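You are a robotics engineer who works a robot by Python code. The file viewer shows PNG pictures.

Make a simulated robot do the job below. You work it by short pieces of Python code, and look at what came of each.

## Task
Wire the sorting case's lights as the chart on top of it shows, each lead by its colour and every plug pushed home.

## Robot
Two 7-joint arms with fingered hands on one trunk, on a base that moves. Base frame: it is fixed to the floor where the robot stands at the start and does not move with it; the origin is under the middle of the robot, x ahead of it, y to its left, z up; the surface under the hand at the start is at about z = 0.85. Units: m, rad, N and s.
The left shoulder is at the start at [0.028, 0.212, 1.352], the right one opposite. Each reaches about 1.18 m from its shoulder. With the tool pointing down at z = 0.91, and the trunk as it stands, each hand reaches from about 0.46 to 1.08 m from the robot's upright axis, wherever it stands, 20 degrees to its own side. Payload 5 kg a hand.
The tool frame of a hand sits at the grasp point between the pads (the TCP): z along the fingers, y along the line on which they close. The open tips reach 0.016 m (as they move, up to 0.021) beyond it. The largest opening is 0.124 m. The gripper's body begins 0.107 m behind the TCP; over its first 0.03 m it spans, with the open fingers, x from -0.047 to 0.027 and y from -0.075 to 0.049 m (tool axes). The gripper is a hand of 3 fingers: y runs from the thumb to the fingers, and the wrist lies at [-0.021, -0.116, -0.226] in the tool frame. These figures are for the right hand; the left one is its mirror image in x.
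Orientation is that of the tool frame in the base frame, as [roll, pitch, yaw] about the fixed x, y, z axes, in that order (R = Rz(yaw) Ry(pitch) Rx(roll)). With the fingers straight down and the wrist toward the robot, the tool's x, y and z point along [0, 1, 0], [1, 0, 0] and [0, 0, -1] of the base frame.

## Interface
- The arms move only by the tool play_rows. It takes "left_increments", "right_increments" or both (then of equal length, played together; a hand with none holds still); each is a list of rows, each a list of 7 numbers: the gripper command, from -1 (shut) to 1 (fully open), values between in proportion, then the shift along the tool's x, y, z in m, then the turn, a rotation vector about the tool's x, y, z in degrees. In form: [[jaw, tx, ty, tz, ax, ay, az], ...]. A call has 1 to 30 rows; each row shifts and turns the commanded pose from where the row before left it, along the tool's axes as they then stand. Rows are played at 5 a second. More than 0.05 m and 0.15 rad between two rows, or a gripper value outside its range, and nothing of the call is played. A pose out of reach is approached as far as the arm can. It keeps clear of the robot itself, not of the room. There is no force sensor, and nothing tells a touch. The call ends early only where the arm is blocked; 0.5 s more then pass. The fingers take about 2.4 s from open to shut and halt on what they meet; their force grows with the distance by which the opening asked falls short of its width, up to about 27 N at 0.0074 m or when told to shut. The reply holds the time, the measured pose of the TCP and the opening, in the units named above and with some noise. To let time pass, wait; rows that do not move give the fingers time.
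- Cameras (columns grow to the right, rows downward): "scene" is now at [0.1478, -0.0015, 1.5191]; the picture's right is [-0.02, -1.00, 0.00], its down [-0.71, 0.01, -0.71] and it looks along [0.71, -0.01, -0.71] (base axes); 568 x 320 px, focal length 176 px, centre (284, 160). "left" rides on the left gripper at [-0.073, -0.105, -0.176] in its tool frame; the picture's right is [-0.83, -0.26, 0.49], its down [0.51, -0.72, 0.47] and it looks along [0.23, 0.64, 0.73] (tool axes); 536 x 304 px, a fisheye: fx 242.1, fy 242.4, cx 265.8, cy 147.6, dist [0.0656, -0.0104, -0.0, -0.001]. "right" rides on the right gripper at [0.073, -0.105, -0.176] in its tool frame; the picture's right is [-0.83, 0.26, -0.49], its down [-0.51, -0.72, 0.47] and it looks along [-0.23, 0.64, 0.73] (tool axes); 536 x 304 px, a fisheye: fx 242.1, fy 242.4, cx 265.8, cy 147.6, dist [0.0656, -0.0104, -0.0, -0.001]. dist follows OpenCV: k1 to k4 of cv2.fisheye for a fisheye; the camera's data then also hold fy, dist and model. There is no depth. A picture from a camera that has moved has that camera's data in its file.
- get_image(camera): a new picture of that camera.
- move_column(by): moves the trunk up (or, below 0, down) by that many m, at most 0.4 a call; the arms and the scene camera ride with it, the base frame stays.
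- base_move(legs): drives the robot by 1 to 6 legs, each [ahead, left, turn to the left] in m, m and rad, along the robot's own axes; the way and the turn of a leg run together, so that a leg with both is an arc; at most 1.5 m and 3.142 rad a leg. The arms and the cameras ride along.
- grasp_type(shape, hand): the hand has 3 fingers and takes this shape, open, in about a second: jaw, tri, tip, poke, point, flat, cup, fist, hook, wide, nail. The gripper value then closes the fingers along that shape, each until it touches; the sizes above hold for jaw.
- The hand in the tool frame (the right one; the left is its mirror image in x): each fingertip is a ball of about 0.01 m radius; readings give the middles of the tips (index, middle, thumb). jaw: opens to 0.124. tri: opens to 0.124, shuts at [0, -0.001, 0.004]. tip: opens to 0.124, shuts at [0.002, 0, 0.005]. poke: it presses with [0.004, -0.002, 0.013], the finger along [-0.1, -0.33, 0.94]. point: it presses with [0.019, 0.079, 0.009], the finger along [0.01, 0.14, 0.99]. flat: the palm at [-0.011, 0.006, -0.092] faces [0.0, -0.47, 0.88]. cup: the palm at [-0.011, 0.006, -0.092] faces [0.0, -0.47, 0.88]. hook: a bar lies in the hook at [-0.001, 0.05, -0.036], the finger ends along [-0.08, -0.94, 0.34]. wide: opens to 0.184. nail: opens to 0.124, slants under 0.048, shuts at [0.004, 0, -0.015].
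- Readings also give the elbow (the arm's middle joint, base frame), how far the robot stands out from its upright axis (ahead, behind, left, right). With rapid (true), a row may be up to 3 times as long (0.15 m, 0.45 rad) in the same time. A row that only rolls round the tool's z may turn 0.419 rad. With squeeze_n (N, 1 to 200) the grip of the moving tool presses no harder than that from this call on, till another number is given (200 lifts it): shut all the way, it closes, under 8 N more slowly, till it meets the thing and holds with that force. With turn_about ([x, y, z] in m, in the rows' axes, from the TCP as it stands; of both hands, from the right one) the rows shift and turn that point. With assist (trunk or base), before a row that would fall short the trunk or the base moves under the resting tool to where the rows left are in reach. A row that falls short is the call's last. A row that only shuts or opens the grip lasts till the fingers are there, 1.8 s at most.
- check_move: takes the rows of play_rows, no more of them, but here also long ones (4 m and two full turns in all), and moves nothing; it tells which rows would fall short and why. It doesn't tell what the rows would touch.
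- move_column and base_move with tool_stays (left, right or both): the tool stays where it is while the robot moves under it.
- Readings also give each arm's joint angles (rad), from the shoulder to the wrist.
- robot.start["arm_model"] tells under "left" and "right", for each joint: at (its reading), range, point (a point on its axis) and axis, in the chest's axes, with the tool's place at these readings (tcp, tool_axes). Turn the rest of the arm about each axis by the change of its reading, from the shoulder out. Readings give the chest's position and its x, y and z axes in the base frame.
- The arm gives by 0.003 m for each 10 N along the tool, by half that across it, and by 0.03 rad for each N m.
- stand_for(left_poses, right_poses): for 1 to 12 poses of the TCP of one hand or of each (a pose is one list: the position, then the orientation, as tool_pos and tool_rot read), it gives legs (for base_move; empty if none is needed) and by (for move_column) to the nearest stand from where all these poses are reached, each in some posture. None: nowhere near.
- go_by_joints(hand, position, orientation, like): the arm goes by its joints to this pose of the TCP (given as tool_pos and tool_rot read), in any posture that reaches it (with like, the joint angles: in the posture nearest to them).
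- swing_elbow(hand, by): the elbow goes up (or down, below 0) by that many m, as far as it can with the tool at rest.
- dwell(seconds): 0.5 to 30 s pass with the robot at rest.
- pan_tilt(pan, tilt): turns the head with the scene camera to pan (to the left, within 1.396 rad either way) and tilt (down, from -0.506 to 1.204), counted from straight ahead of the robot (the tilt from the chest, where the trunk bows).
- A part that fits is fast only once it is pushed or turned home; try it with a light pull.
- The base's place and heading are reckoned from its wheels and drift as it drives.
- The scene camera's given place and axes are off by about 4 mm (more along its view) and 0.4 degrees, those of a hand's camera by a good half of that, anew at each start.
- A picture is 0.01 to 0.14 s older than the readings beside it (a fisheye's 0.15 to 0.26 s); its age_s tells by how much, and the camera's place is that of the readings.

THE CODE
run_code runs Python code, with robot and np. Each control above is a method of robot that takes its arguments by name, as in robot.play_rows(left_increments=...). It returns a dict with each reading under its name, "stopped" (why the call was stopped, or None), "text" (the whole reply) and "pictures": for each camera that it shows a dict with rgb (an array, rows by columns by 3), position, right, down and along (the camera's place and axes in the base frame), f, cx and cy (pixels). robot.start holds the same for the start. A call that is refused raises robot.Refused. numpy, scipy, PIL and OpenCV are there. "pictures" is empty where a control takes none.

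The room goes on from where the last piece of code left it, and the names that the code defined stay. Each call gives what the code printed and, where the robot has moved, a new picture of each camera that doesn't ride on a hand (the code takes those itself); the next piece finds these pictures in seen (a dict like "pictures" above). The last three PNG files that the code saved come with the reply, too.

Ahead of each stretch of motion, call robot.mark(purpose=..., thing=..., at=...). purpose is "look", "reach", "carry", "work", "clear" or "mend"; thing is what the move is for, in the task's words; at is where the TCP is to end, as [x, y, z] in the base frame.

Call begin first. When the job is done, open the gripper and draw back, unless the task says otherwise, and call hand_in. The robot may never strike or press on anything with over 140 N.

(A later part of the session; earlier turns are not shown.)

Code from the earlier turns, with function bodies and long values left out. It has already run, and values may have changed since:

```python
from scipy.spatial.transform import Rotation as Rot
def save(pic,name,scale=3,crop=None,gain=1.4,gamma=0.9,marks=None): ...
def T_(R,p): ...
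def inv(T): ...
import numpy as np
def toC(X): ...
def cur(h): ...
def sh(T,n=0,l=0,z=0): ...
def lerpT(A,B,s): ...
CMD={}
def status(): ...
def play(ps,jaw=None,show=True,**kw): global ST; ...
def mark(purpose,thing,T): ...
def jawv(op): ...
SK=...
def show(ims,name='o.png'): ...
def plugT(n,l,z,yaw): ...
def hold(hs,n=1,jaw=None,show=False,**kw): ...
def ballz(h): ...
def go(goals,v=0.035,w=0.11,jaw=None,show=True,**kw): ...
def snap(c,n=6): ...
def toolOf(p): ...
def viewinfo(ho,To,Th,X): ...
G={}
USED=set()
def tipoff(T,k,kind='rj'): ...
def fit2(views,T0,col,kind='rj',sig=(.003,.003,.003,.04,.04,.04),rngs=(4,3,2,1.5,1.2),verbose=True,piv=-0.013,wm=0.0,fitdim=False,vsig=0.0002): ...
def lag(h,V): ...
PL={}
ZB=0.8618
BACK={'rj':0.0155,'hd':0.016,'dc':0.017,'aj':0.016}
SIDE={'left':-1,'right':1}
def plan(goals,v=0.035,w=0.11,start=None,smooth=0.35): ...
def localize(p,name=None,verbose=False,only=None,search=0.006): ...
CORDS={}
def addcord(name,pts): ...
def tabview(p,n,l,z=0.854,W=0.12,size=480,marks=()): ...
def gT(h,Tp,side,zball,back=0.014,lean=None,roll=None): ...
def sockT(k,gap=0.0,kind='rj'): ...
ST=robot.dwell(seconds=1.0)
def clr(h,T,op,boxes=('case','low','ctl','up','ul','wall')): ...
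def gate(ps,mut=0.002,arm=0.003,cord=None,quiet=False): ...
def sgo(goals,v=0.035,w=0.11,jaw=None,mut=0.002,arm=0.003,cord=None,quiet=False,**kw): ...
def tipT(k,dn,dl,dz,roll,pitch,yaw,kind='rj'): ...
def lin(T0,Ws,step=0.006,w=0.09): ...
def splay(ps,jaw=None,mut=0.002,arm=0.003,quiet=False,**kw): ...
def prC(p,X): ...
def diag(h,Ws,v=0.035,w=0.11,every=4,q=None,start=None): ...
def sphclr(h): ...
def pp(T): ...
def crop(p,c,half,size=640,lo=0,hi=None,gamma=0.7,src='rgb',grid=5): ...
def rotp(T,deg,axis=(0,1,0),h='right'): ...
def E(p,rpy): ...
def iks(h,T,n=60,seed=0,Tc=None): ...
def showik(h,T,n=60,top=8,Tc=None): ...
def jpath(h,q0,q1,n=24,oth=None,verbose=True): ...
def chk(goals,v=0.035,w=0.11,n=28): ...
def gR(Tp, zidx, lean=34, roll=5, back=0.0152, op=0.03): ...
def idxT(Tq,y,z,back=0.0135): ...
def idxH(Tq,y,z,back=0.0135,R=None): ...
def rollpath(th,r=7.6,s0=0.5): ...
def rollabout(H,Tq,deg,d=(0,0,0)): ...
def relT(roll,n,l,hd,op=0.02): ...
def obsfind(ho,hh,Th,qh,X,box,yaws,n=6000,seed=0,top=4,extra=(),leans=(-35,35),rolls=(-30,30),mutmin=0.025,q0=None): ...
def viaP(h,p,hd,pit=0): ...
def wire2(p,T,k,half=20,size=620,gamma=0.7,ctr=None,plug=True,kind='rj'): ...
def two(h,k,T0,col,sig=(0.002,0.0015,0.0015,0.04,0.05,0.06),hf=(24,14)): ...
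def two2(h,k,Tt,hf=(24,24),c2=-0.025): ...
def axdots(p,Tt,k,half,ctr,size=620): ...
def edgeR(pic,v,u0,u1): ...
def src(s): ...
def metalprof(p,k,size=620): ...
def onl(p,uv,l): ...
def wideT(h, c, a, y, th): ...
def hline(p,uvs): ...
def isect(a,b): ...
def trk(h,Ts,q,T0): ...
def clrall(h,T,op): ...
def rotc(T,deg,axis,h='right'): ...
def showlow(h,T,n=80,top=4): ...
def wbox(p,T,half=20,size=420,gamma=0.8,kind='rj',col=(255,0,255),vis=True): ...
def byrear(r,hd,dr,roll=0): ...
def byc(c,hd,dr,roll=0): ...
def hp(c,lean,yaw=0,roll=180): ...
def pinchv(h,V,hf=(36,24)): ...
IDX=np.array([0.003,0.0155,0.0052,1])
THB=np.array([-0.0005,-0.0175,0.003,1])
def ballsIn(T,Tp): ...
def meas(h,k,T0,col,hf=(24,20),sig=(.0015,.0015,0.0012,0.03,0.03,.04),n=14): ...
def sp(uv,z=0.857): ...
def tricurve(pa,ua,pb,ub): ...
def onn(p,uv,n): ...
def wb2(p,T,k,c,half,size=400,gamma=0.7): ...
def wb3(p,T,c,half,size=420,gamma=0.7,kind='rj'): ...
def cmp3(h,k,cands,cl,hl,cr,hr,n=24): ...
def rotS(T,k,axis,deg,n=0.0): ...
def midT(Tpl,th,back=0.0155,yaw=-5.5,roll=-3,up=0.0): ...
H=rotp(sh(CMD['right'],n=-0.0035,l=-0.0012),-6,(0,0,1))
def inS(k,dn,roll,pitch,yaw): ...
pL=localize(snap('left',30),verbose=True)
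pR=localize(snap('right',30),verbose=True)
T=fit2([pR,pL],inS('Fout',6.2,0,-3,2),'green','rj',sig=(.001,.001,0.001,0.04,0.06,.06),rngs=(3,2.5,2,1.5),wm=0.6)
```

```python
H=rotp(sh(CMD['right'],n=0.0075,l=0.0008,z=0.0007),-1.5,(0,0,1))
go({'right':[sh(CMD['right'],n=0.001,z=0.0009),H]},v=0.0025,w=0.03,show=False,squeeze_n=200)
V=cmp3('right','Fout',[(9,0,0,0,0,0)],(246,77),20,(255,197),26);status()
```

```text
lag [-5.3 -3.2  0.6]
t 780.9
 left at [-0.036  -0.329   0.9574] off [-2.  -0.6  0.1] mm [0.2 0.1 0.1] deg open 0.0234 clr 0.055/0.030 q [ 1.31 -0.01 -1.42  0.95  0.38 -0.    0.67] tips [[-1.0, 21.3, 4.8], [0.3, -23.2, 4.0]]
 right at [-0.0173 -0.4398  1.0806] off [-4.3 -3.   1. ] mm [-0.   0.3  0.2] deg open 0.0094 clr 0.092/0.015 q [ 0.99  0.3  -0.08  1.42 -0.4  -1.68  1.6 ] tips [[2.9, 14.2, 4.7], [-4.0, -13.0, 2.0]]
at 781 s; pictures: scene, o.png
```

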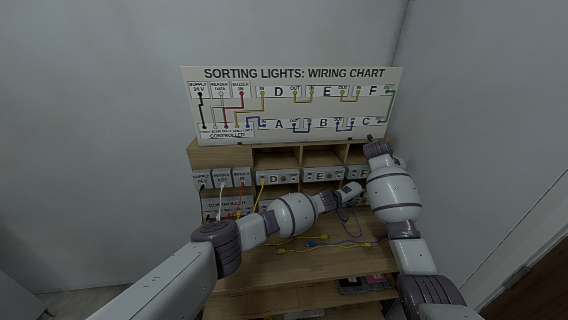

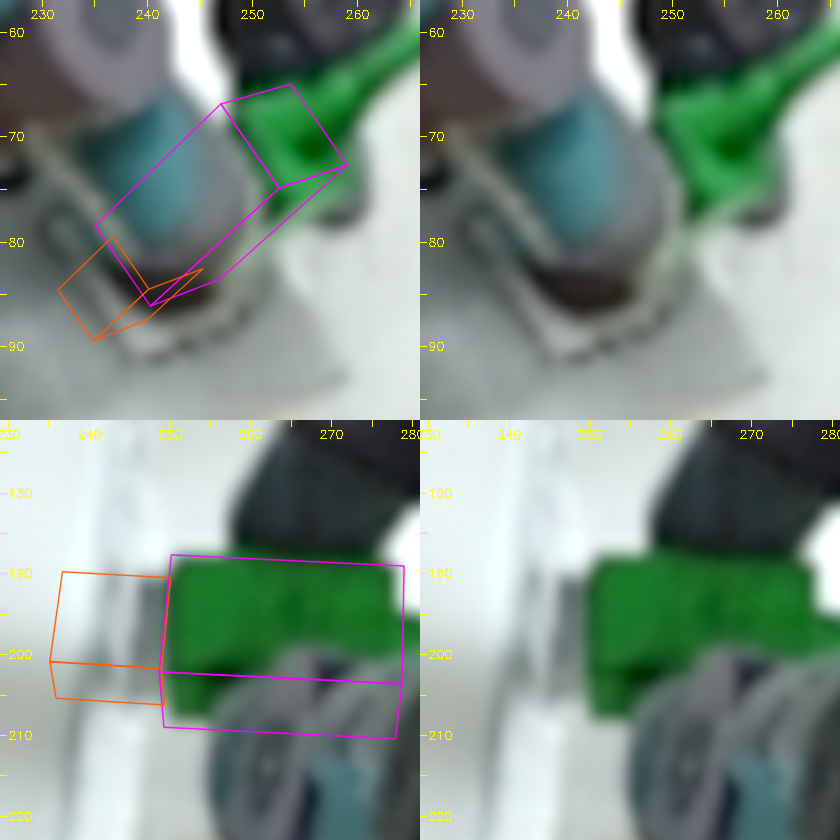

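```python
H=rotp(sh(CMD['right'],n=0.0055,l=0.0008,z=-0.0002),-2,(0,0,1))
print(np.round(clr('right',sh(H,n=-0.007),0.010,boxes=('up',)),4))
go({'right':[H]},v=0.0025,w=0.03,show=False,squeeze_n=200)
V=cmp3('right','Fout',[(11.6,0,0,0,0,0)],(246,77),20,(258,197),26);status()
```

```text
[-0.0018  4.      0.2136]
lag [-8.2 -3.   1.9]
t 782.0
 left at [-0.0359 -0.3284  0.9586] off [-1.9 -0.   1.3] mm [ 0.1 -0.1  0.3] deg open 0.0234 clr 0.056/0.031 q [ 1.31 -0.01 -1.42  0.95  0.38 -0.    0.67] tips [[-1.0, 21.3, 4.8], [0.3, -23.2, 4.0]]
 right at [-0.0143 -0.4393  1.0821] off [-6.8 -3.4  2.7] mm [-0.5 -0.3  0.3] deg open 0.0094 clr 0.083/0.010 q [ 1.01  0.29 -0.08  1.39 -0.43 -1.7   1.63] tips [[2.9, 14.2, 4.7], [-5.0, -13.9, 2.4]]
at 782 s; pictures: scene, o.png
```

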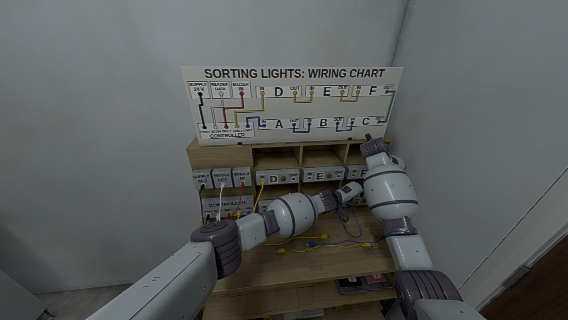

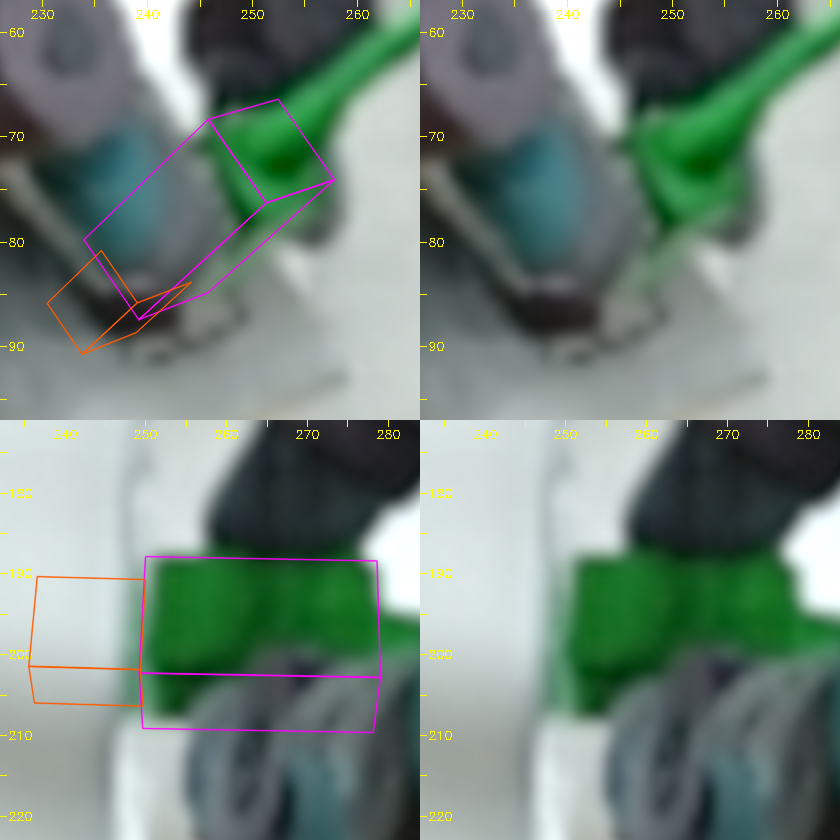

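```python
Vb=V
go({'right':[sh(CMD['right'],n=0.0022,z=-0.0008)]},v=0.0025,w=0.03,show=False,squeeze_n=200)
V={x:localize(snap(x,20)) for x in ('left','right')};print('lag',lag('right',V));status()
show([np.vstack([crop(v['left'],(246,77),20,420,gamma=0.7)[0],crop(v['right'],(254,200),18,420,gamma=0.9)[0]]) for v in (Vb,V)])
```

```text
lag [-8.6 -2.7  2.5]
t 782.6
 left at [-0.0357 -0.3279  0.9586] off [-1.7  0.5  1.3] mm [ 0.1 -0.1  0.3] deg open 0.0234 clr 0.055/0.030 q [ 1.31 -0.01 -1.42  0.95  0.38 -0.    0.67] tips [[-1.0, 21.3, 4.8], [0.3, -23.2, 4.0]]
 right at [-0.0138 -0.4385  1.0807] off [-8.4 -2.6  2.1] mm [-0.5  0.   0.3] deg open 0.0096 clr 0.081/0.008 q [ 1.01  0.29 -0.09  1.38 -0.44 -1.69  1.63] tips [[3.1, 14.7, 6.3], [-6.0, -13.1, 1.7]]
at 783 s; pictures: scene, o.png
```

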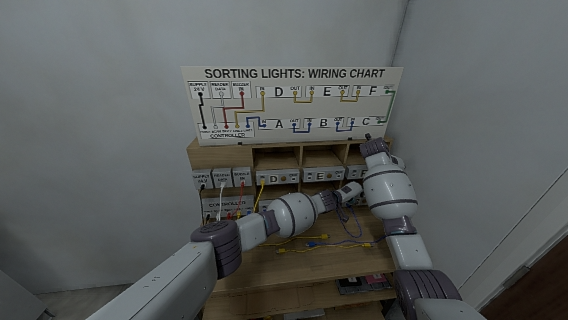

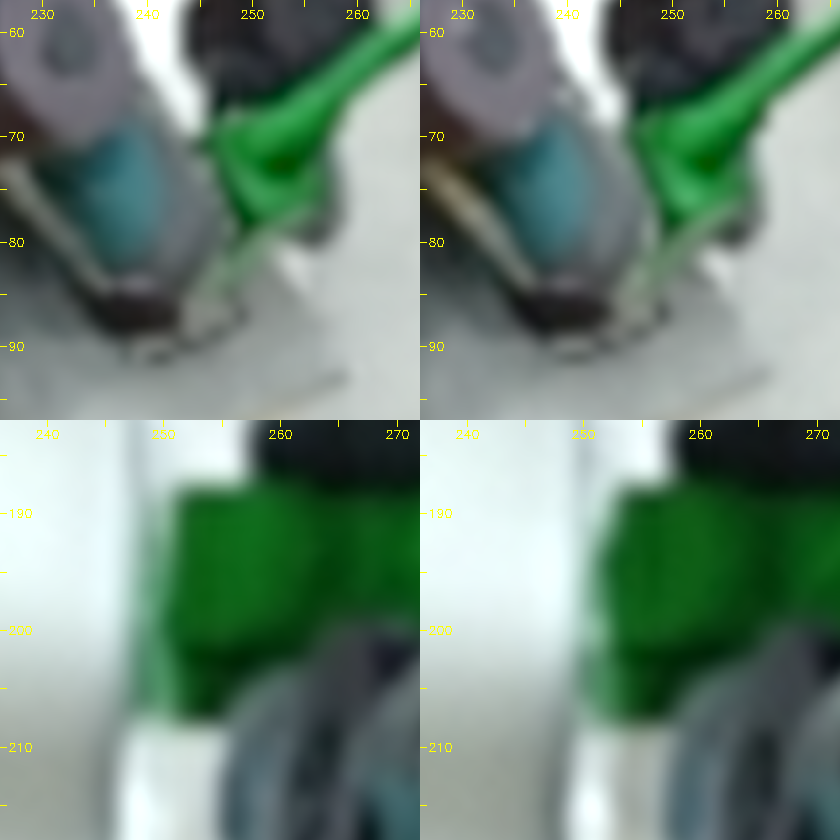

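```python
Vb=V
H=rotp(sh(CMD['right'],n=-0.0115,l=-0.0032,z=0.002),4,(0,0,1))
go({'right':[H,sh(H,n=-0.0028)]},v=0.004,w=0.04,show=False)
V={x:localize(snap(x,20)) for x in ('left','right')};print('lag',lag('right',V));status()
Ts=tipT('Fout',11.8,0,0,0,0,0)
show([np.vstack([wb3(v['left'],Ts,(246,77),20),wb3(v['right'],Ts,(256,199),22,gamma=0.9)]) for v in (Vb,V)])
```

```text
lag [ 2.8 -0.  -0.8]
t 784.3
 left at [-0.0328 -0.3272  0.9553] off [ 1.2  1.1 -2. ] mm [ 0.2 -0.1  0.1] deg open 0.0234 clr 0.054/0.030 q [ 1.31 -0.01 -1.42  0.95  0.38 -0.    0.67] tips [[-1.0, 21.3, 4.8], [0.3, -23.2, 4.0]]
 right at [-0.0161 -0.4389  1.0792] off [ 3.5  0.5 -1.4] mm [-0.2  0.3  0.2] deg open 0.0096 clr 0.097/0.015 q [ 0.98  0.31 -0.07  1.44 -0.39 -1.66  1.58] tips [[2.4, 14.4, 6.3], [-2.8, -13.9, 2.3]]
at 784 s; pictures: scene, o.png
```

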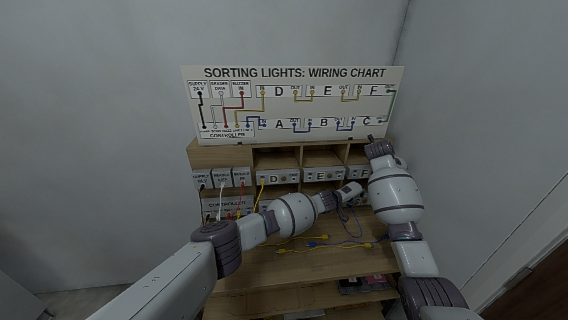

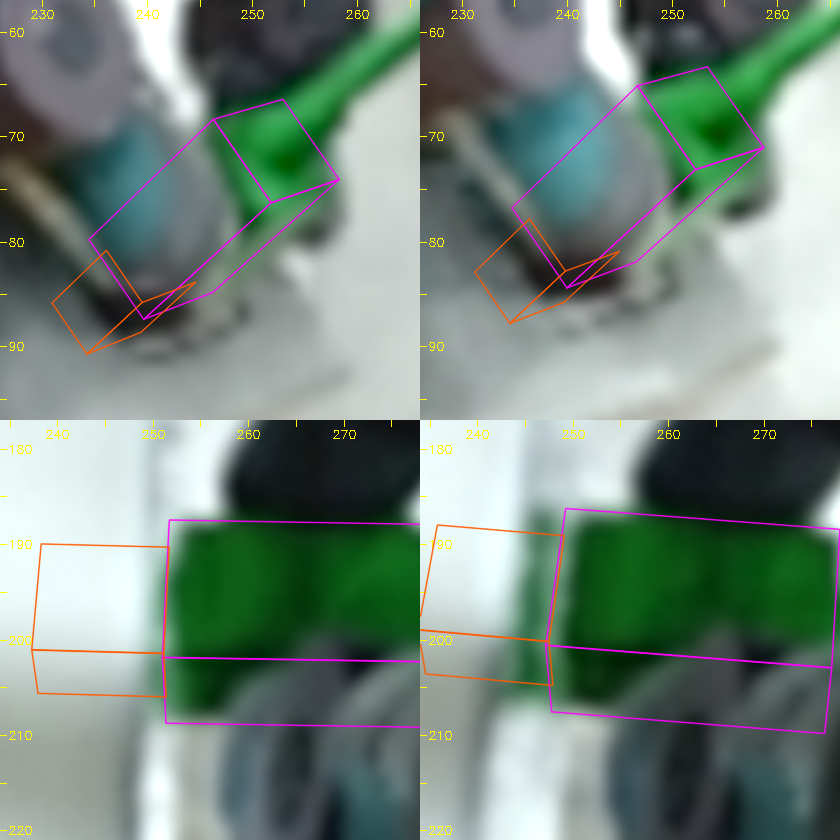

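```python
R0=CMD['right']
mark('clear','the green lead',sh(R0,n=-0.03,z=0.04,l=0.02))
hold(['right'],1,jaw={'right':jawv(0.027)})
go({'right':[sh(R0,n=-0.004,z=0.014),sh(R0,n=-0.025,z=0.04,l=0.008)]},v=0.012,show=False);USED.add('Fout')
V={x:localize(snap(x,24),verbose=True) for x in ('left','right')};status()
ims=[]
for k in ('Fout','Cout'):
    Ts=tipT(k,12,0,0,0,0,0)
    for p in (V['left'],V['right']):
        c=prC(p,np.array([-0.008,*SK[k]]))[0];ims.append(np.vstack([wb3(p,Ts,c,16,315,0.6),crop(p,c,16,315,gamma=0.6)[0]]))
show(ims);save(V['left'],'l.png',2,gain=1.3)
```

```text
left Fo Co | dropped  [ 1.2 -0.8 -0.5  0.2  0.2  0. ] e 0.7
right  | dropped  [0. 0. 0. 0. 0. 0.] e 0.0
t 787.5
 left at [-0.0334 -0.3269  0.957 ] off [ 0.6  1.5 -0.3] mm [0.2 0.  0.1] deg open 0.0234 clr 0.053/0.029 q [ 1.31 -0.01 -1.42  0.95  0.38 -0.    0.67] tips [[-1.0, 21.3, 4.8], [0.3, -23.2, 4.0]]
 right at [-0.0437 -0.4322  1.1164] off [ 0.9 -0.8 -4.2] mm [-0.5  0.   0.2] deg open 0.0296 clr 0.122/0.022 q [ 0.97  0.32 -0.05  1.55 -0.39 -1.76  1.52] tips [[2.0, 23.7, 4.7], [-0.2, -25.4, 2.8]]
at 787 s; pictures: scene, o.png, l.png
```

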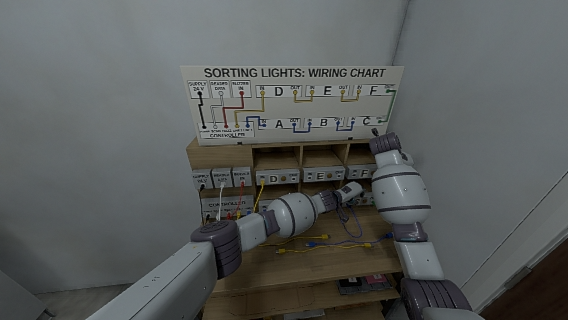

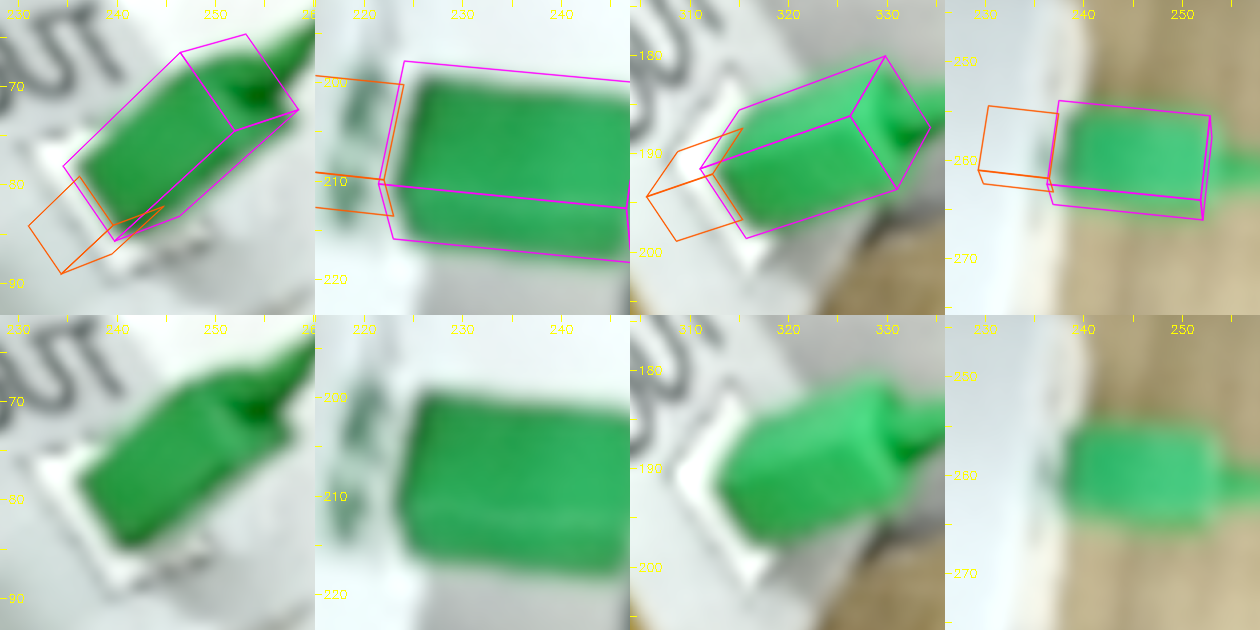

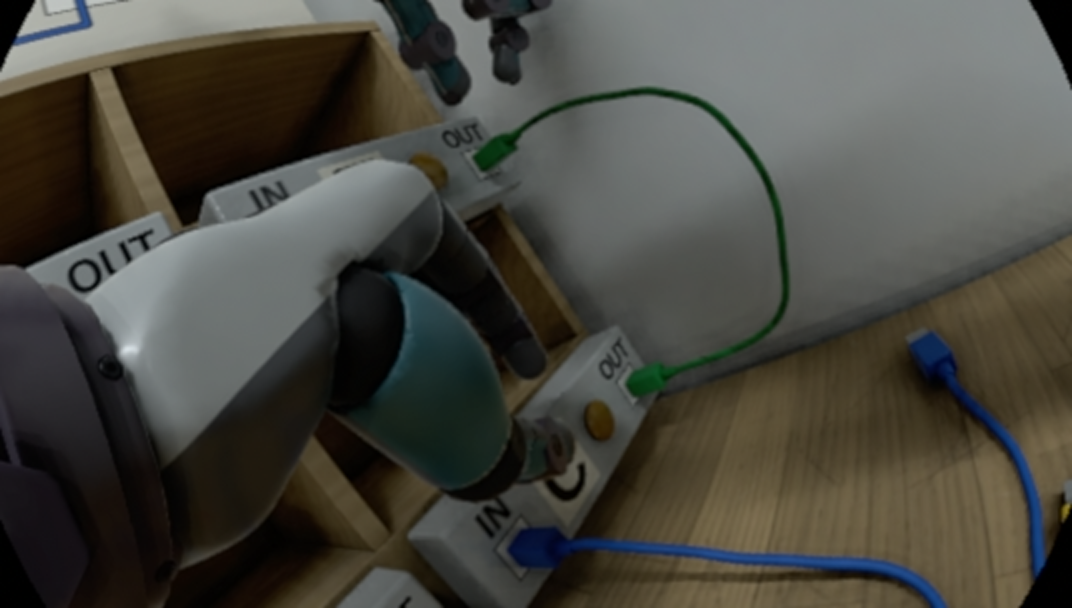

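```python
print(type(CORDS['b1']),CORDS['b1'].shape,ZB,BACK,SIDE)
gp=[onl(V['left'],np.array(u)/2,-0.445) for u in [(520,132),(570,102),(650,91),(720,118),(765,175),(783,240),(783,305),(750,345),(700,362),(665,373)]]
addcord('g',gp);print(np.round(gp,3))
S=snap('scene',10)
show([tabview(S,-0.17,0.12,W=0.4,size=620),tabview(S,-0.17,-0.28,W=0.4,size=620)])
print({k:pp(v) for k,v in PL.items() if k.startswith(('yel','blue3'))})
for h,k in (('right','yel2R'),('left','yel2L')):
    T=gT(h,PL[k],SIDE[h],0.8615,0.0155);print(h,pp(T));g_=inv(PL[k])@T;s=-1 if h=='left' else 1
    print((g_@(IDX*[s,1,1,1]))[:3].round(4),(g_@(THB*[s,1,1,1]))[:3].round(4))
```

```text
<class 'numpy.ndarray'> (25, 3) 0.8618 {'rj': 0.0155, 'hd': 0.016, 'dc': 0.017, 'aj': 0.015} {'left': -1, 'right': 1}
[[-0.034 -0.445  1.075]
 [-0.074 -0.445  1.069]
 [-0.116 -0.445  1.046]
 [-0.139 -0.445  1.013]
 [-0.144 -0.445  0.977]
 [-0.135 -0.445  0.942]
 [-0.117 -0.445  0.908]
 [-0.087 -0.445  0.892]
 [-0.052 -0.445  0.893]
 [-0.025 -0.445  0.894]]
{'yel1L': (array([-0.084, -0.047,  0.858]), array([-0., -0., 90.])), 'yel1R': (array([-0.083, -0.444,  0.858]), array([  0.,   0., -89.])), 'yel2L': (array([-0.163,  0.261,  0.858]), array([-0., -0., 91.])), 'yel2R': (array([-0.159, -0.136,  0.858]), array([  0.,  -0., -91.])), 'blue3L': (array([-0.189, -0.041,  0.858]), array([-0., -0., 90.])), 'blue3R': (array([-0.182, -0.437,  0.858]), array([  0.,  -0., -87.])), 'yel3L': (array([-0.206,  0.065,  0.858]), array([-0.,  0., 88.])), 'yel3R': (array([-0.209, -0.332,  0.858]), array([ -0.,  -0., -90.]))}
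right (array([-0.157, -0.118,  0.866]), array([180.,  36.,  89.]))
[-0.0167  0.0165  0.0018] [-0.0152 -0.0165  0.0057]
left (array([-0.161,  0.244,  0.866]), array([180., -36.,  91.]))
[-0.0167 -0.0165  0.0018] [-0.0152  0.0165  0.0056]
at 787 s; pictures: o.png
```

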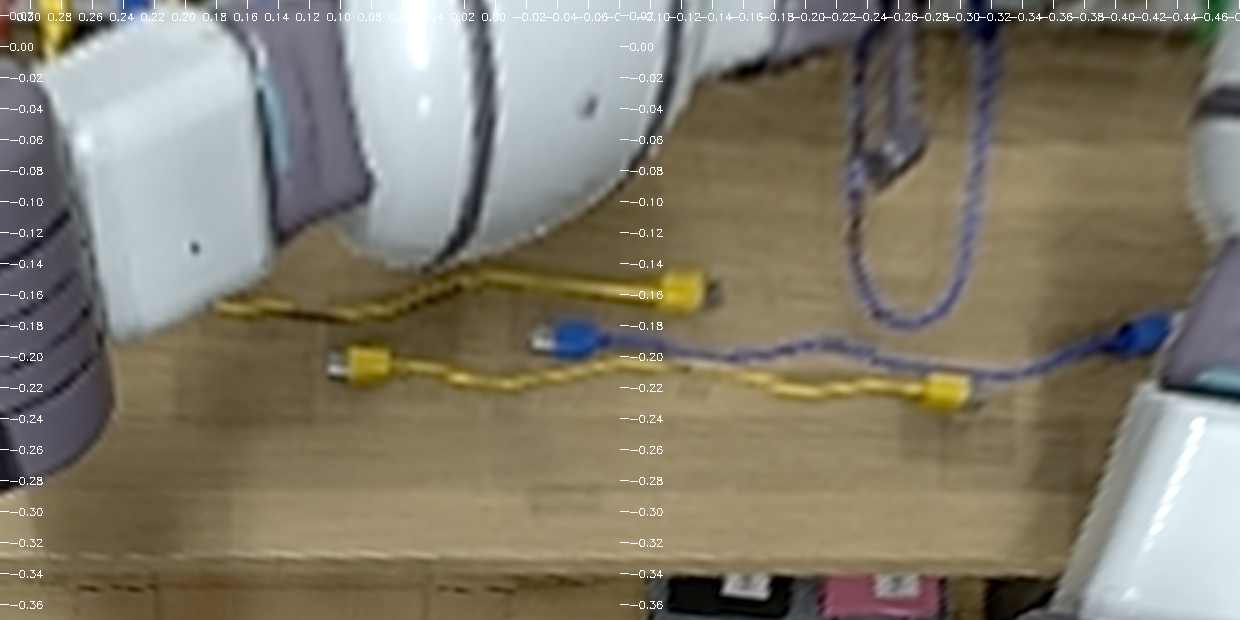

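```python
def tipsH(h):
    s=np.array([-1 if h=='left' else 1,1,1,1]);return IDX*s,THB*s
def ballsH(h,T,Tp):
    g=inv(Tp)@T;I,B=tipsH(h);return ((g@I)[:3]*1000).round(1),((g@B)[:3]*1000).round(1)
def gN(h,Tp,lean=28,back=0.0155,zi=0.8615,dzt=0.0014,dx=0.0,side=None):
    Tp=plugT(Tp[0,3],Tp[1,3],0.858,np.degrees(np.arctan2(Tp[1,0],Tp[0,0])))
    T=gT(h,Tp,SIDE[h] if side is None else side,0.862,back,lean);I,B=tipsH(h)
    for _ in range(6):
        g=inv(Tp)@T;i,b=(g@I)[:3],(g@B)[:3];v=i-b;s=np.sign(v[1])
        T=rotp(T,np.degrees((-dzt-v[2])/abs(v[1]))*s,Tp[:3,0],h);T=rotp(T,np.degrees((v[0]-dx)/abs(v[1]))*s,(0,0,1),h)
    g=inv(Tp)@T;i,b=(g@I)[:3],(g@B)[:3];m=(i+b)/2
    T[:3,3]+=Tp[:3,:3]@np.array([-back-m[0],-m[1],zi-0.858-i[2]]);return T
PL['yel2R']=plugT(-0.1585,-0.1345,0.858,-91)
for h,k,sk in (('right','yel2R','Fin'),('left','yel2L','Eout')):
    T=gN(h,PL[k]);print(h,pp(T),ballsH(h,T,PL[k]));g_=inv(T)@PL[k];Te=sockT(sk,-0.012)@inv(g_);print(pp(Te),np.round(clr(h,Te,0.014),4));
    if h=='right':showlow(h,Te,80,4)
    else: showik(h,Te,40,3)
T=gT('right',PL['yel2R'],1,0.862,0.0155,28);showlow('right',sockT('Cin',-0.012)@inv(inv(T)@PL['yel2R']),80,3)
```

```text
right (array([-0.157, -0.118,  0.866]), array([176.,  28.,  83.])) (array([-15.5,  16.6,   3.5]), array([-15.5, -16.6,   4.9]))
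(array([-0.016, -0.295,  1.086]), array([176.,  28., 174.])) [0.0024 0.     0.2189]
(array([-0.016, -0.295,  1.086]), array([176.,  28., 174.])) 5
    [ 1.16  0.14  0.41  1.22  0.64 -1.94 -1.86] lim 0.06 arm 0.006 hand 0.025 [-0.44 -0.19  1.09]
    [ 1.11  0.26  0.22  1.22  0.87 -1.84 -1.75] lim 0.16 arm 0.005 hand 0.025 [-0.46 -0.24  1.08]
    [ 1.11  0.3   0.17  1.22  0.93 -1.82 -1.72] lim 0.19 arm 0.005 hand 0.025 [-0.47 -0.26  1.09]
    [ 1.1   0.48 -0.1   1.22  1.21 -1.64 -1.63] lim 0.36 arm 0.004 hand 0.025 [-0.5  -0.32  1.1 ]
left (array([-0.162,  0.245,  0.866]), array([176., -28.,  96.])) (array([-15.5, -16.6,   3.5]), array([-15.5,  16.6,   4.9]))
(array([-0.016, -0.221,  1.086]), array([176., -28.,   6.])) [0.0024 0.     0.2189]
left (array([-0.016, -0.221,  1.086]), array([176., -28.,   6.])) 14
    [ 1.79  0.09 -1.69  1.19  1.3  -0.64 -0.28] lim 0.49 arm 0.064 hand 0.025 [-0.3   0.3   1.34]
    [ 1.53  0.06 -1.26  1.19 -2.12  0.9   2.7 ] lim 0.30 arm 0.064 hand 0.025 [-0.31  0.29  1.23]
    [ 1.17 -0.23 -0.54  1.19 -2.65  1.25  2.29] lim 0.17 arm 0.070 hand 0.025 [-0.4   0.18  1.1 ]
(array([-0.017, -0.295,  0.905]), array([180.,  28., 180.])) 6
    [ 1.06  0.06  0.56  1.06  0.43 -1.79 -2.2 ] lim 0.22 arm 0.017 hand 0.023 [-0.46 -0.16  1.05]
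    [ 1.03  0.11  0.46  1.06  0.54 -1.76 -2.14] lim 0.24 arm 0.016 hand 0.023 [-0.47 -0.18  1.04]
    [ 0.97  0.38 -0.03  1.06  1.06 -1.55 -1.93] lim 0.46 arm 0.013 hand 0.023 [-0.52 -0.28  1.04]
at 787 s; pictures: none, as the robot has not moved
```

```python
Tp=PL['yel2R'];Tg=gN('right',Tp,28,dzt=0.0024,dx=-0.0012);print(pp(Tg),ballsH('right',Tg,Tp));showlow('right',sockT('Fin',-0.012)@inv(inv(Tg)@Tp),60,2)
hv=sh(Tg,z=0.022)@T_(np.eye(3),(0,0,-0.004))
R0=CMD['right'];L0=CMD['left']
Ws=[sh(R0,n=-0.03,l=0.035,z=0.012),E((-0.13,-0.32,1.08),(180,-14,22)),E((-0.16,-0.22,1.0),(180,8,58)),sh(hv,z=0.025,l=-0.008),hv]
Lv=E((-0.20,0.21,0.985),(155,-25,25))
print(viewinfo('left',Lv,Tg,np.array([-0.158,-0.125,0.858])))
Lw=[sh(lerpT(L0,Lv,0.16),n=-0.012,z=0.016),sh(lerpT(L0,Lv,0.5),z=0.02,n=-0.02),sh(lerpT(L0,Lv,0.85),z=0.008,n=-0.01),Lv,Lv]
ps=plan({'right':Ws,'left':Lw},0.035,0.11);gate(ps);q=diag('right',Ws+[Tg],every=4);r=chk({'right':Ws,'left':Lw},0.035,0.11)
```

```text
(array([-0.157, -0.118,  0.867]), array([178.,  28.,  86.])) (array([-16.1,  16.6,   3.5]), array([-14.9, -16.6,   5.9]))
(array([-0.016, -0.295,  1.086]), array([178.,  28., 177.])) 2
    [ 1.13  0.24  0.24  1.21  0.83 -1.88 -1.79] lim 0.13 arm 0.008 hand 0.024 [-0.46 -0.24  1.09]
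    [ 1.12  0.49 -0.14  1.21  1.22 -1.66 -1.66] lim 0.35 arm 0.007 hand 0.024 [-0.5  -0.33  1.11]
{'uv': array([337.86773314,  89.41950242]), 'free': np.float64(89.41950225830078), 'los': np.float64(0.001589754136449146), 'dist': np.float64(0.5310216775856436), 'dir': array([-0.41022159,  0.82921433,  0.37963384])}
rows 30 {'right': [0.121, 0.022, 0.102, 0.0], 'left': [0.054, 0.03, 0.349, 0.0]} mut 0.111 cord {'right': 0.029, 'left': 0.035} OK
0 [-0.04 -0.43  1.12] [ 0.98  0.32 -0.05  1.55 -0.38 -1.76  1.51] j6 0.24 arm 0.123 elb [-0.51 -0.26  1.04]
4 [-0.07 -0.4   1.13] [ 0.94  0.31 -0.06  1.67 -0.39 -1.85  1.49] j6 0.16 arm 0.150 elb [-0.52 -0.25  1.03]
8 [-0.11 -0.35  1.1 ] [ 0.85  0.35 -0.08  1.81 -0.2  -1.89  1.23] j6 0.12 arm 0.142 elb [-0.55 -0.26  1.01]
12 [-0.14 -0.3   1.06] [ 0.79  0.4  -0.14  1.88 -0.04 -1.9   0.98] j6 0.11 arm 0.145 elb [-0.58 -0.28  0.99]
16 [-0.15 -0.24  1.02] [ 0.76  0.44 -0.29  1.91  0.04 -1.86  0.76] j6 0.14 arm 0.135 elb [-0.6  -0.29  0.99]
20 [-0.16 -0.18  0.97] [ 0.75  0.47 -0.49  1.92  0.03 -1.77  0.58] j6 0.24 arm 0.130 elb [-0.61 -0.29  0.99]
24 [-0.16 -0.12  0.91] [ 0.75  0.47 -0.71  1.9  -0.06 -1.63  0.43] j6 0.37 arm 0.132 elb [-0.61 -0.29  0.98]
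28 [-0.16 -0.12  0.87] [ 0.71  0.46 -0.73  1.84 -0.1  -1.56  0.47] j6 0.44 arm 0.105 elb [-0.62 -0.29  0.97]
every row is in reach
left fingertips at the last pose, as now bent (base frame): [[0.694, 0.207, 0.988], [0.664, 0.245, 1.035], [0.681, 0.246, 0.972]]
right fingertips at the last pose, as now bent (base frame): [[0.791, -0.093, 0.885], [0.759, -0.078, 0.945], [0.742, -0.097, 0.886]]
at 787 s; pictures: scene
```

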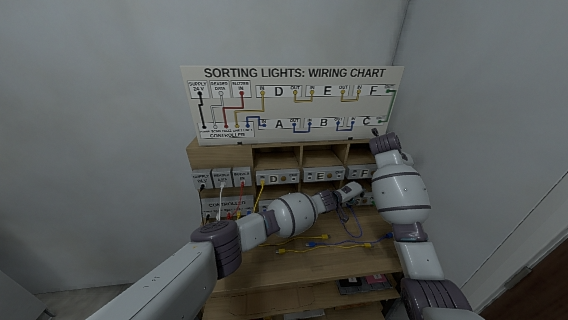

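```python
mark('reach','the yellow lead',Tg)
play(ps,jaw={'right':jawv(0.028)},show=False);status();print(sphclr('right'),toC(ST['right_elbow']).round(3),ballz('right'))
V={x:localize(snap(x,12),verbose=True) for x in ('left','right')}
save(V['left'],'l.png',2,gain=1.3);save(V['right'],'r.png',2,gain=1.3)
Tp1=fit2([V['right']],Tp,'yellow','rj',sig=(.004,.004,2e-4,2e-3,2e-3,.1),rngs=(6,4,3,2,1.5,1.2));print(lag('right',V))
show([wbox(V['right'],Tp1,32,600,0.8),wbox(V['left'],Tp1,20,600)])
```

```text
t 793.7
 left at [-0.1998  0.2092  0.9833] off [ 0.2 -0.8 -1.7] mm [-0.1 -0.5 -0.1] deg open 0.0234 clr 0.209/0.136 q [ 1.33  1.16 -1.56  2.16  0.37 -0.31  0.41] tips [[-1.0, 21.3, 4.8], [0.3, -23.2, 4.0]]
 right at [-0.1556 -0.1181  0.8874] off [ 1.8 -1.7 -5.1] mm [-0.1  0.1  0.2] deg open 0.0296 clr 0.118/0.057 q [ 0.73  0.46 -0.73  1.86 -0.08 -1.6   0.45] tips [[2.0, 23.7, 4.7], [-0.2, -25.4, 2.8]]
[275. 215. 138. 195. 130. 118. 153. 218. 169. 162.] [-0.615 -0.286  0.98 ] [0.8832 0.884 ]
left Eout Fin cAout E | dropped  [-0.2  0.5  0.1 -0.4 -0.1 -0.1] e 0.5
right Bin cAout cAout cEin Bi E | dropped cEin [ 1.   0.1 -0.9 -0.1  0.4 -0.1] e 1.0
plug [-0.1591 -0.135   0.858 ] rpy [ -0.    0.  -92.1] d [ 0.5 -0.3  0. ] sd [0.5 0.3 0.2] [0.1 0.1 1. ] n [46] mad px 0.11 
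[ 0.2 -2.2 -3.3]
at 794 s; pictures: scene, l.png, r.png, o.png
```

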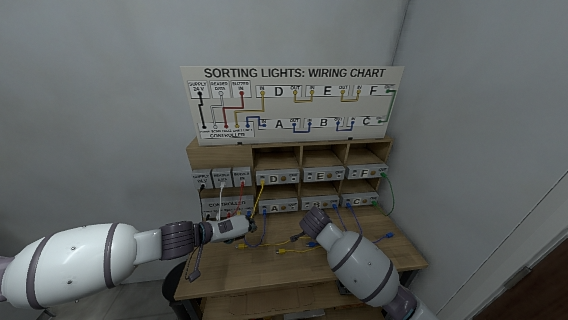

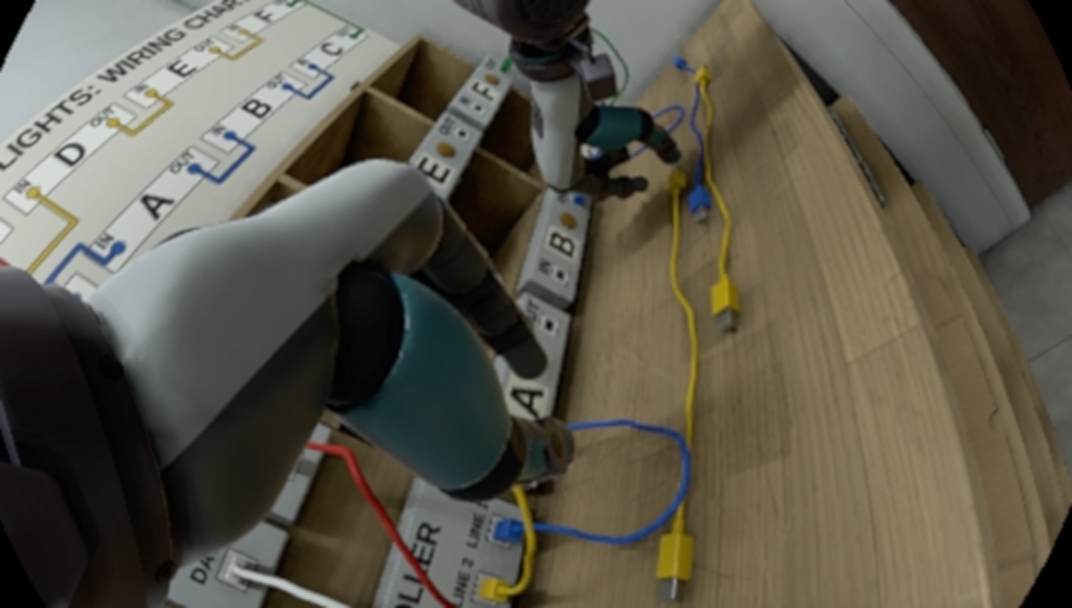

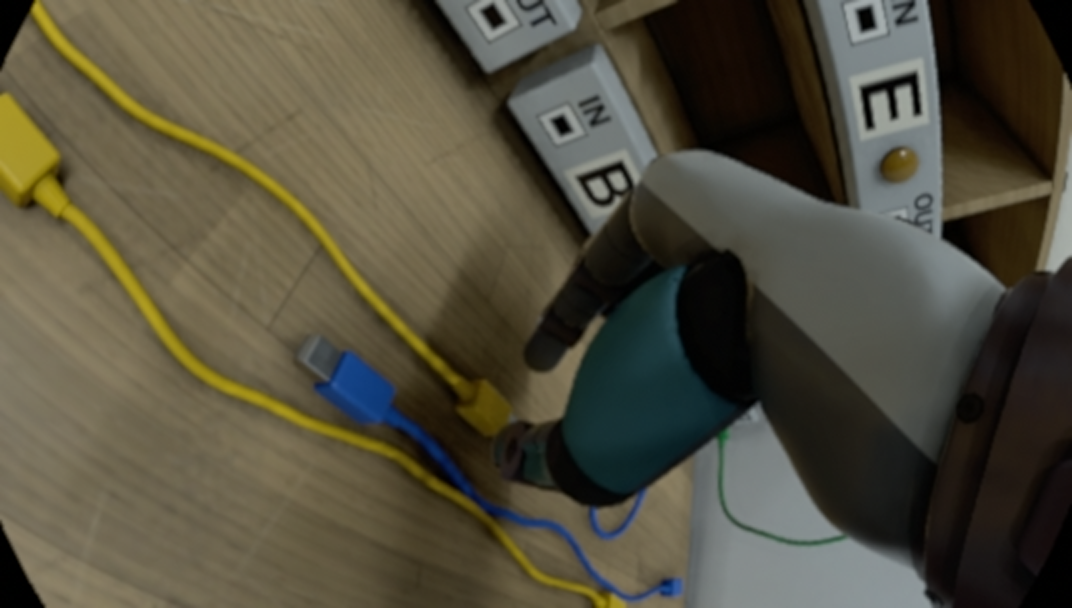

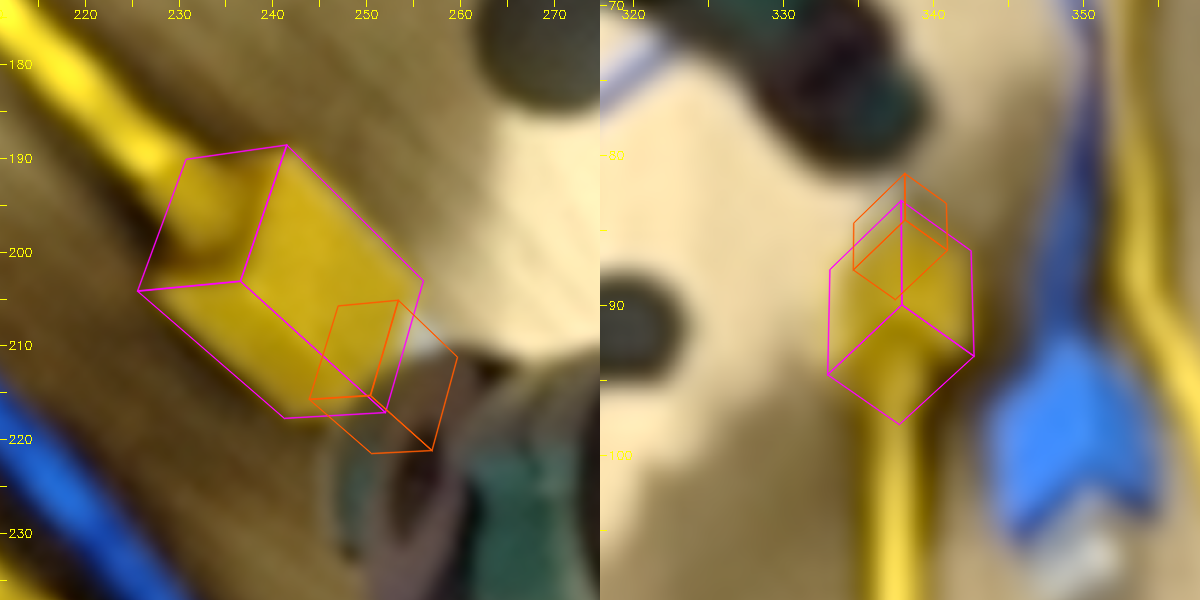

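```python
def settle(h,zi,tol=0.0005,it=3,mx=0.004):
    for _ in range(it):
        dz=zi-ballz(h)[0]
        if abs(dz)<tol:break
        go({h:[sh(CMD[h],z=float(np.clip(dz,-mx,mx)))]},v=0.003,show=False);print(h,'ballz',ballz(h))
def descend(h,Tg,V,zi=0.8618,jaw=None):
    d=toolOf(V[h])[:3,3]-CMD[h][:3,3];dz=cur(h)[2,3]-CMD[h][2,3]
    H=sh(Tg,n=-d[0],l=-d[1],z=-dz*0.5+0.001)
    splay({h:lin(CMD[h],[sh(H,z=0.008),H],[0.005,0.003],0.07)},jaw=jaw,quiet=True);print(h,'ballz',ballz(h))
Tp=plugT(Tp1[0,3],Tp1[1,3],0.858,-91.7);Tg=gN('right',Tp,28,dzt=0.0022,dx=-0.001)
descend('right',Tg,V,jaw={'right':jawv(0.0265)});status()
V={x:localize(snap(x,10)) for x in ('left','right')}
Tp3=fit2([V['right']],Tp,'yellow','rj',sig=(.004,.004,2e-4,2e-3,2e-3,.06),rngs=(4,3,2,1.5,1.2));print(ballsH('right',toolOf(V['right']),Tp3))
show([wbox(V['right'],Tp3,32,600,0.8),wbox(V['left'],Tp3,20,600)])
```

```text
right ballz [0.8639 0.8642]
t 795.3
 left at [-0.1998  0.2095  0.9834] off [ 0.2 -0.5 -1.6] mm [ 0.1 -0.2  0.1] deg open 0.0234 clr 0.211/0.138 q [ 1.33  1.16 -1.55  2.16  0.36 -0.31  0.41] tips [[-1.0, 21.3, 4.8], [0.3, -23.2, 4.0]]
 right at [-0.1563 -0.1179  0.8684] off [ 1.6 -1.3 -2. ] mm [ 0.2 -0.2 -0.2] deg open 0.0243 clr 0.106/0.037 q [ 0.72  0.46 -0.74  1.83 -0.1  -1.57  0.48] tips [[2.4, 22.0, 4.7], [-1.2, -24.3, 4.4]]
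plug [-0.159  -0.1346  0.858 ] rpy [  0.  -0. -93.] d [-0.5  0.3  0. ] sd [0.5 0.3 0.2] [0.1 0.1 1.6] n [38] mad px 0.06 
(array([-15.8,  16.3,   4. ]), array([-14.1, -16.9,   6.4]))
at 795 s; pictures: scene, o.png
```

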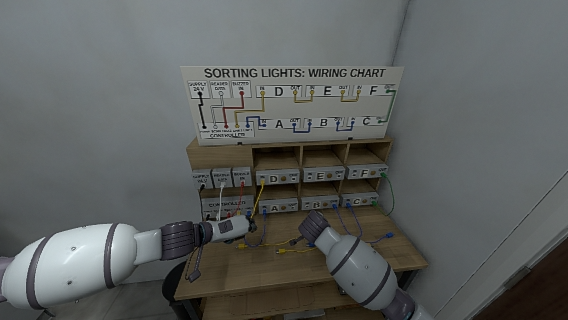

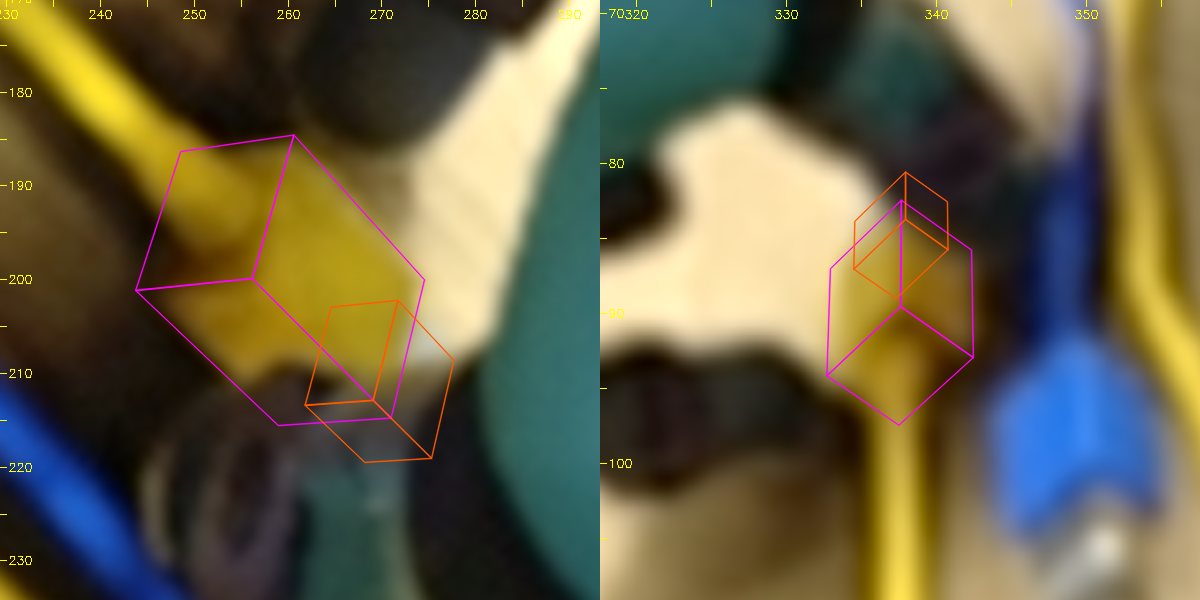

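```python
go({'right':[sh(CMD['right'],z=-0.0014,l=0.0005)]},v=0.003,show=False);print(ballz('right'),np.round(np.array(ST['right_fingertips'])[[0,2]]*1000,1))
def pinch(hs,sq=10):
    hold(hs,1,jaw={h:-1 for h in hs},squeeze_n=sq)
    for _ in range(2):
        w=[np.linalg.norm(np.diff(np.array(ST[h+'_fingertips'])[[0,2]],axis=0)) for h in hs]
        if max(w)<0.034:break
        hold(hs,3,jaw={h:-1 for h in hs},squeeze_n=sq)
    print('width',np.round(w,4),[ballz(h) for h in hs])
pinch(['right']);status()
V={x:localize(snap(x,10)) for x in ('left','right')}
Tq=fit2([V['right']],Tp3,'yellow','rj',sig=(.003,.003,2e-4,2e-3,2e-3,.06),rngs=(3,2,1.5,1.2));print(ballsH('right',toolOf(V['right']),Tq))
show([wbox(V['right'],Tq,32,600,0.7),wbox(V['left'],Tq,20,600)])
```

```text
[0.8609 0.8635] [[  1.7  23.2   5.9]
 [ -1.9 -23.7   3. ]]
width [0.0314] [array([0.8631, 0.8646])]
t 797.8
 left at [-0.1998  0.2094  0.9835] off [ 0.2 -0.6 -1.5] mm [ 0.1 -0.1  0.1] deg open 0.0234 clr 0.211/0.138 q [ 1.33  1.16 -1.55  2.16  0.36 -0.31  0.41] tips [[-1.0, 21.3, 4.8], [0.3, -23.2, 4.0]]
 right at [-0.1559 -0.1163  0.8675] off [ 2.  -0.3 -1.5] mm [-0.2 -0.3  0. ] deg open 0.0127 clr 0.105/0.036 q [ 0.72  0.46 -0.74  1.83 -0.11 -1.57  0.48] tips [[3.4, 14.4, 3.9], [-0.7, -16.7, 2.8]]
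plug [-0.1587 -0.1348  0.858 ] rpy [  0.   0. -93.] d [0.2 0.3 0. ] sd [0.7 0.4 0.2] [0.1 0.1 1.8] n [18] mad px 0.06 
(array([-17.4,  16.7,   3.4]), array([-15.6, -16.4,   5.5]))
at 798 s; pictures: scene, o.png
```

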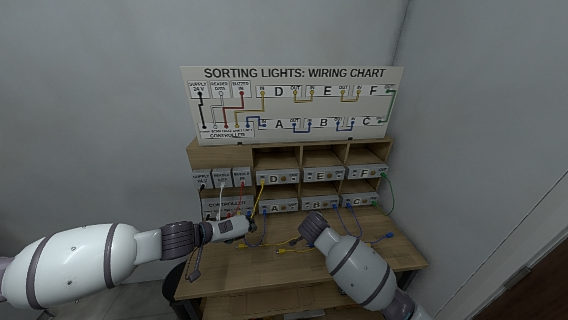

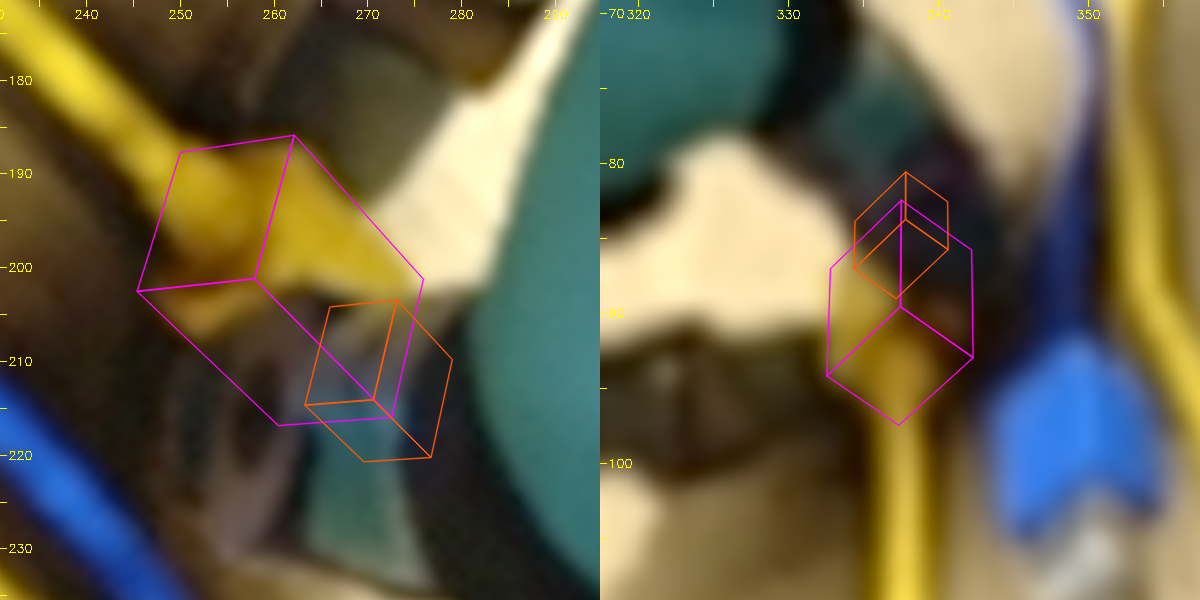

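```python
G['right']=inv(toolOf(V['right']))@plugT(Tq[0,3],Tq[1,3],0.858,-92.3)
Ps=[byc((-0.157,-0.133,0.88),-92,0),byc((-0.15,-0.19,0.918),-90,-3),byc((-0.14,-0.27,0.945),-88,-5)]
Ws=[P@inv(G['right']) for P in Ps]
mark('carry','the yellow lead',sockT('Fin',0.01)@inv(G['right']))
sgo({'right':Ws},v=0.014,w=0.08,squeeze_n=12);status();print(sphclr('right'),toC(ST['right_elbow']).round(3))
V={x:localize(snap(x,6)) for x in ('left','right')}
save(V['left'],'l.png',2,gain=1.3);save(V['right'],'r.png',2,gain=1.3)
```

```text
rows 18 {'right': [0.048, 0.038, 0.417, 0.0]} mut 0.128 cord {'right': 0.046} OK
t 801.5
 left at [-0.1996  0.2094  0.9834] off [ 0.4 -0.6 -1.6] mm [ 0.1 -0.1  0.1] deg open 0.0234 clr 0.211/0.138 q [ 1.33  1.16 -1.55  2.16  0.36 -0.31  0.41] tips [[-1.0, 21.3, 4.8], [0.3, -23.2, 4.0]]
 right at [-0.1395 -0.2651  0.9499] off [-0.5 -0.4 -3.4] mm [ 0.  -0.3 -0.2] deg open 0.0116 clr 0.049/0.097 q [ 0.77  0.68 -0.62  1.88  0.08 -1.48  0.29] tips [[3.4, 14.4, 3.9], [-1.1, -18.2, 4.1]]
[244. 157.  49. 106. 126. 147. 204. 217. 219. 188.] [-0.635 -0.377  1.036]
at 802 s; pictures: scene, l.png, r.png
```

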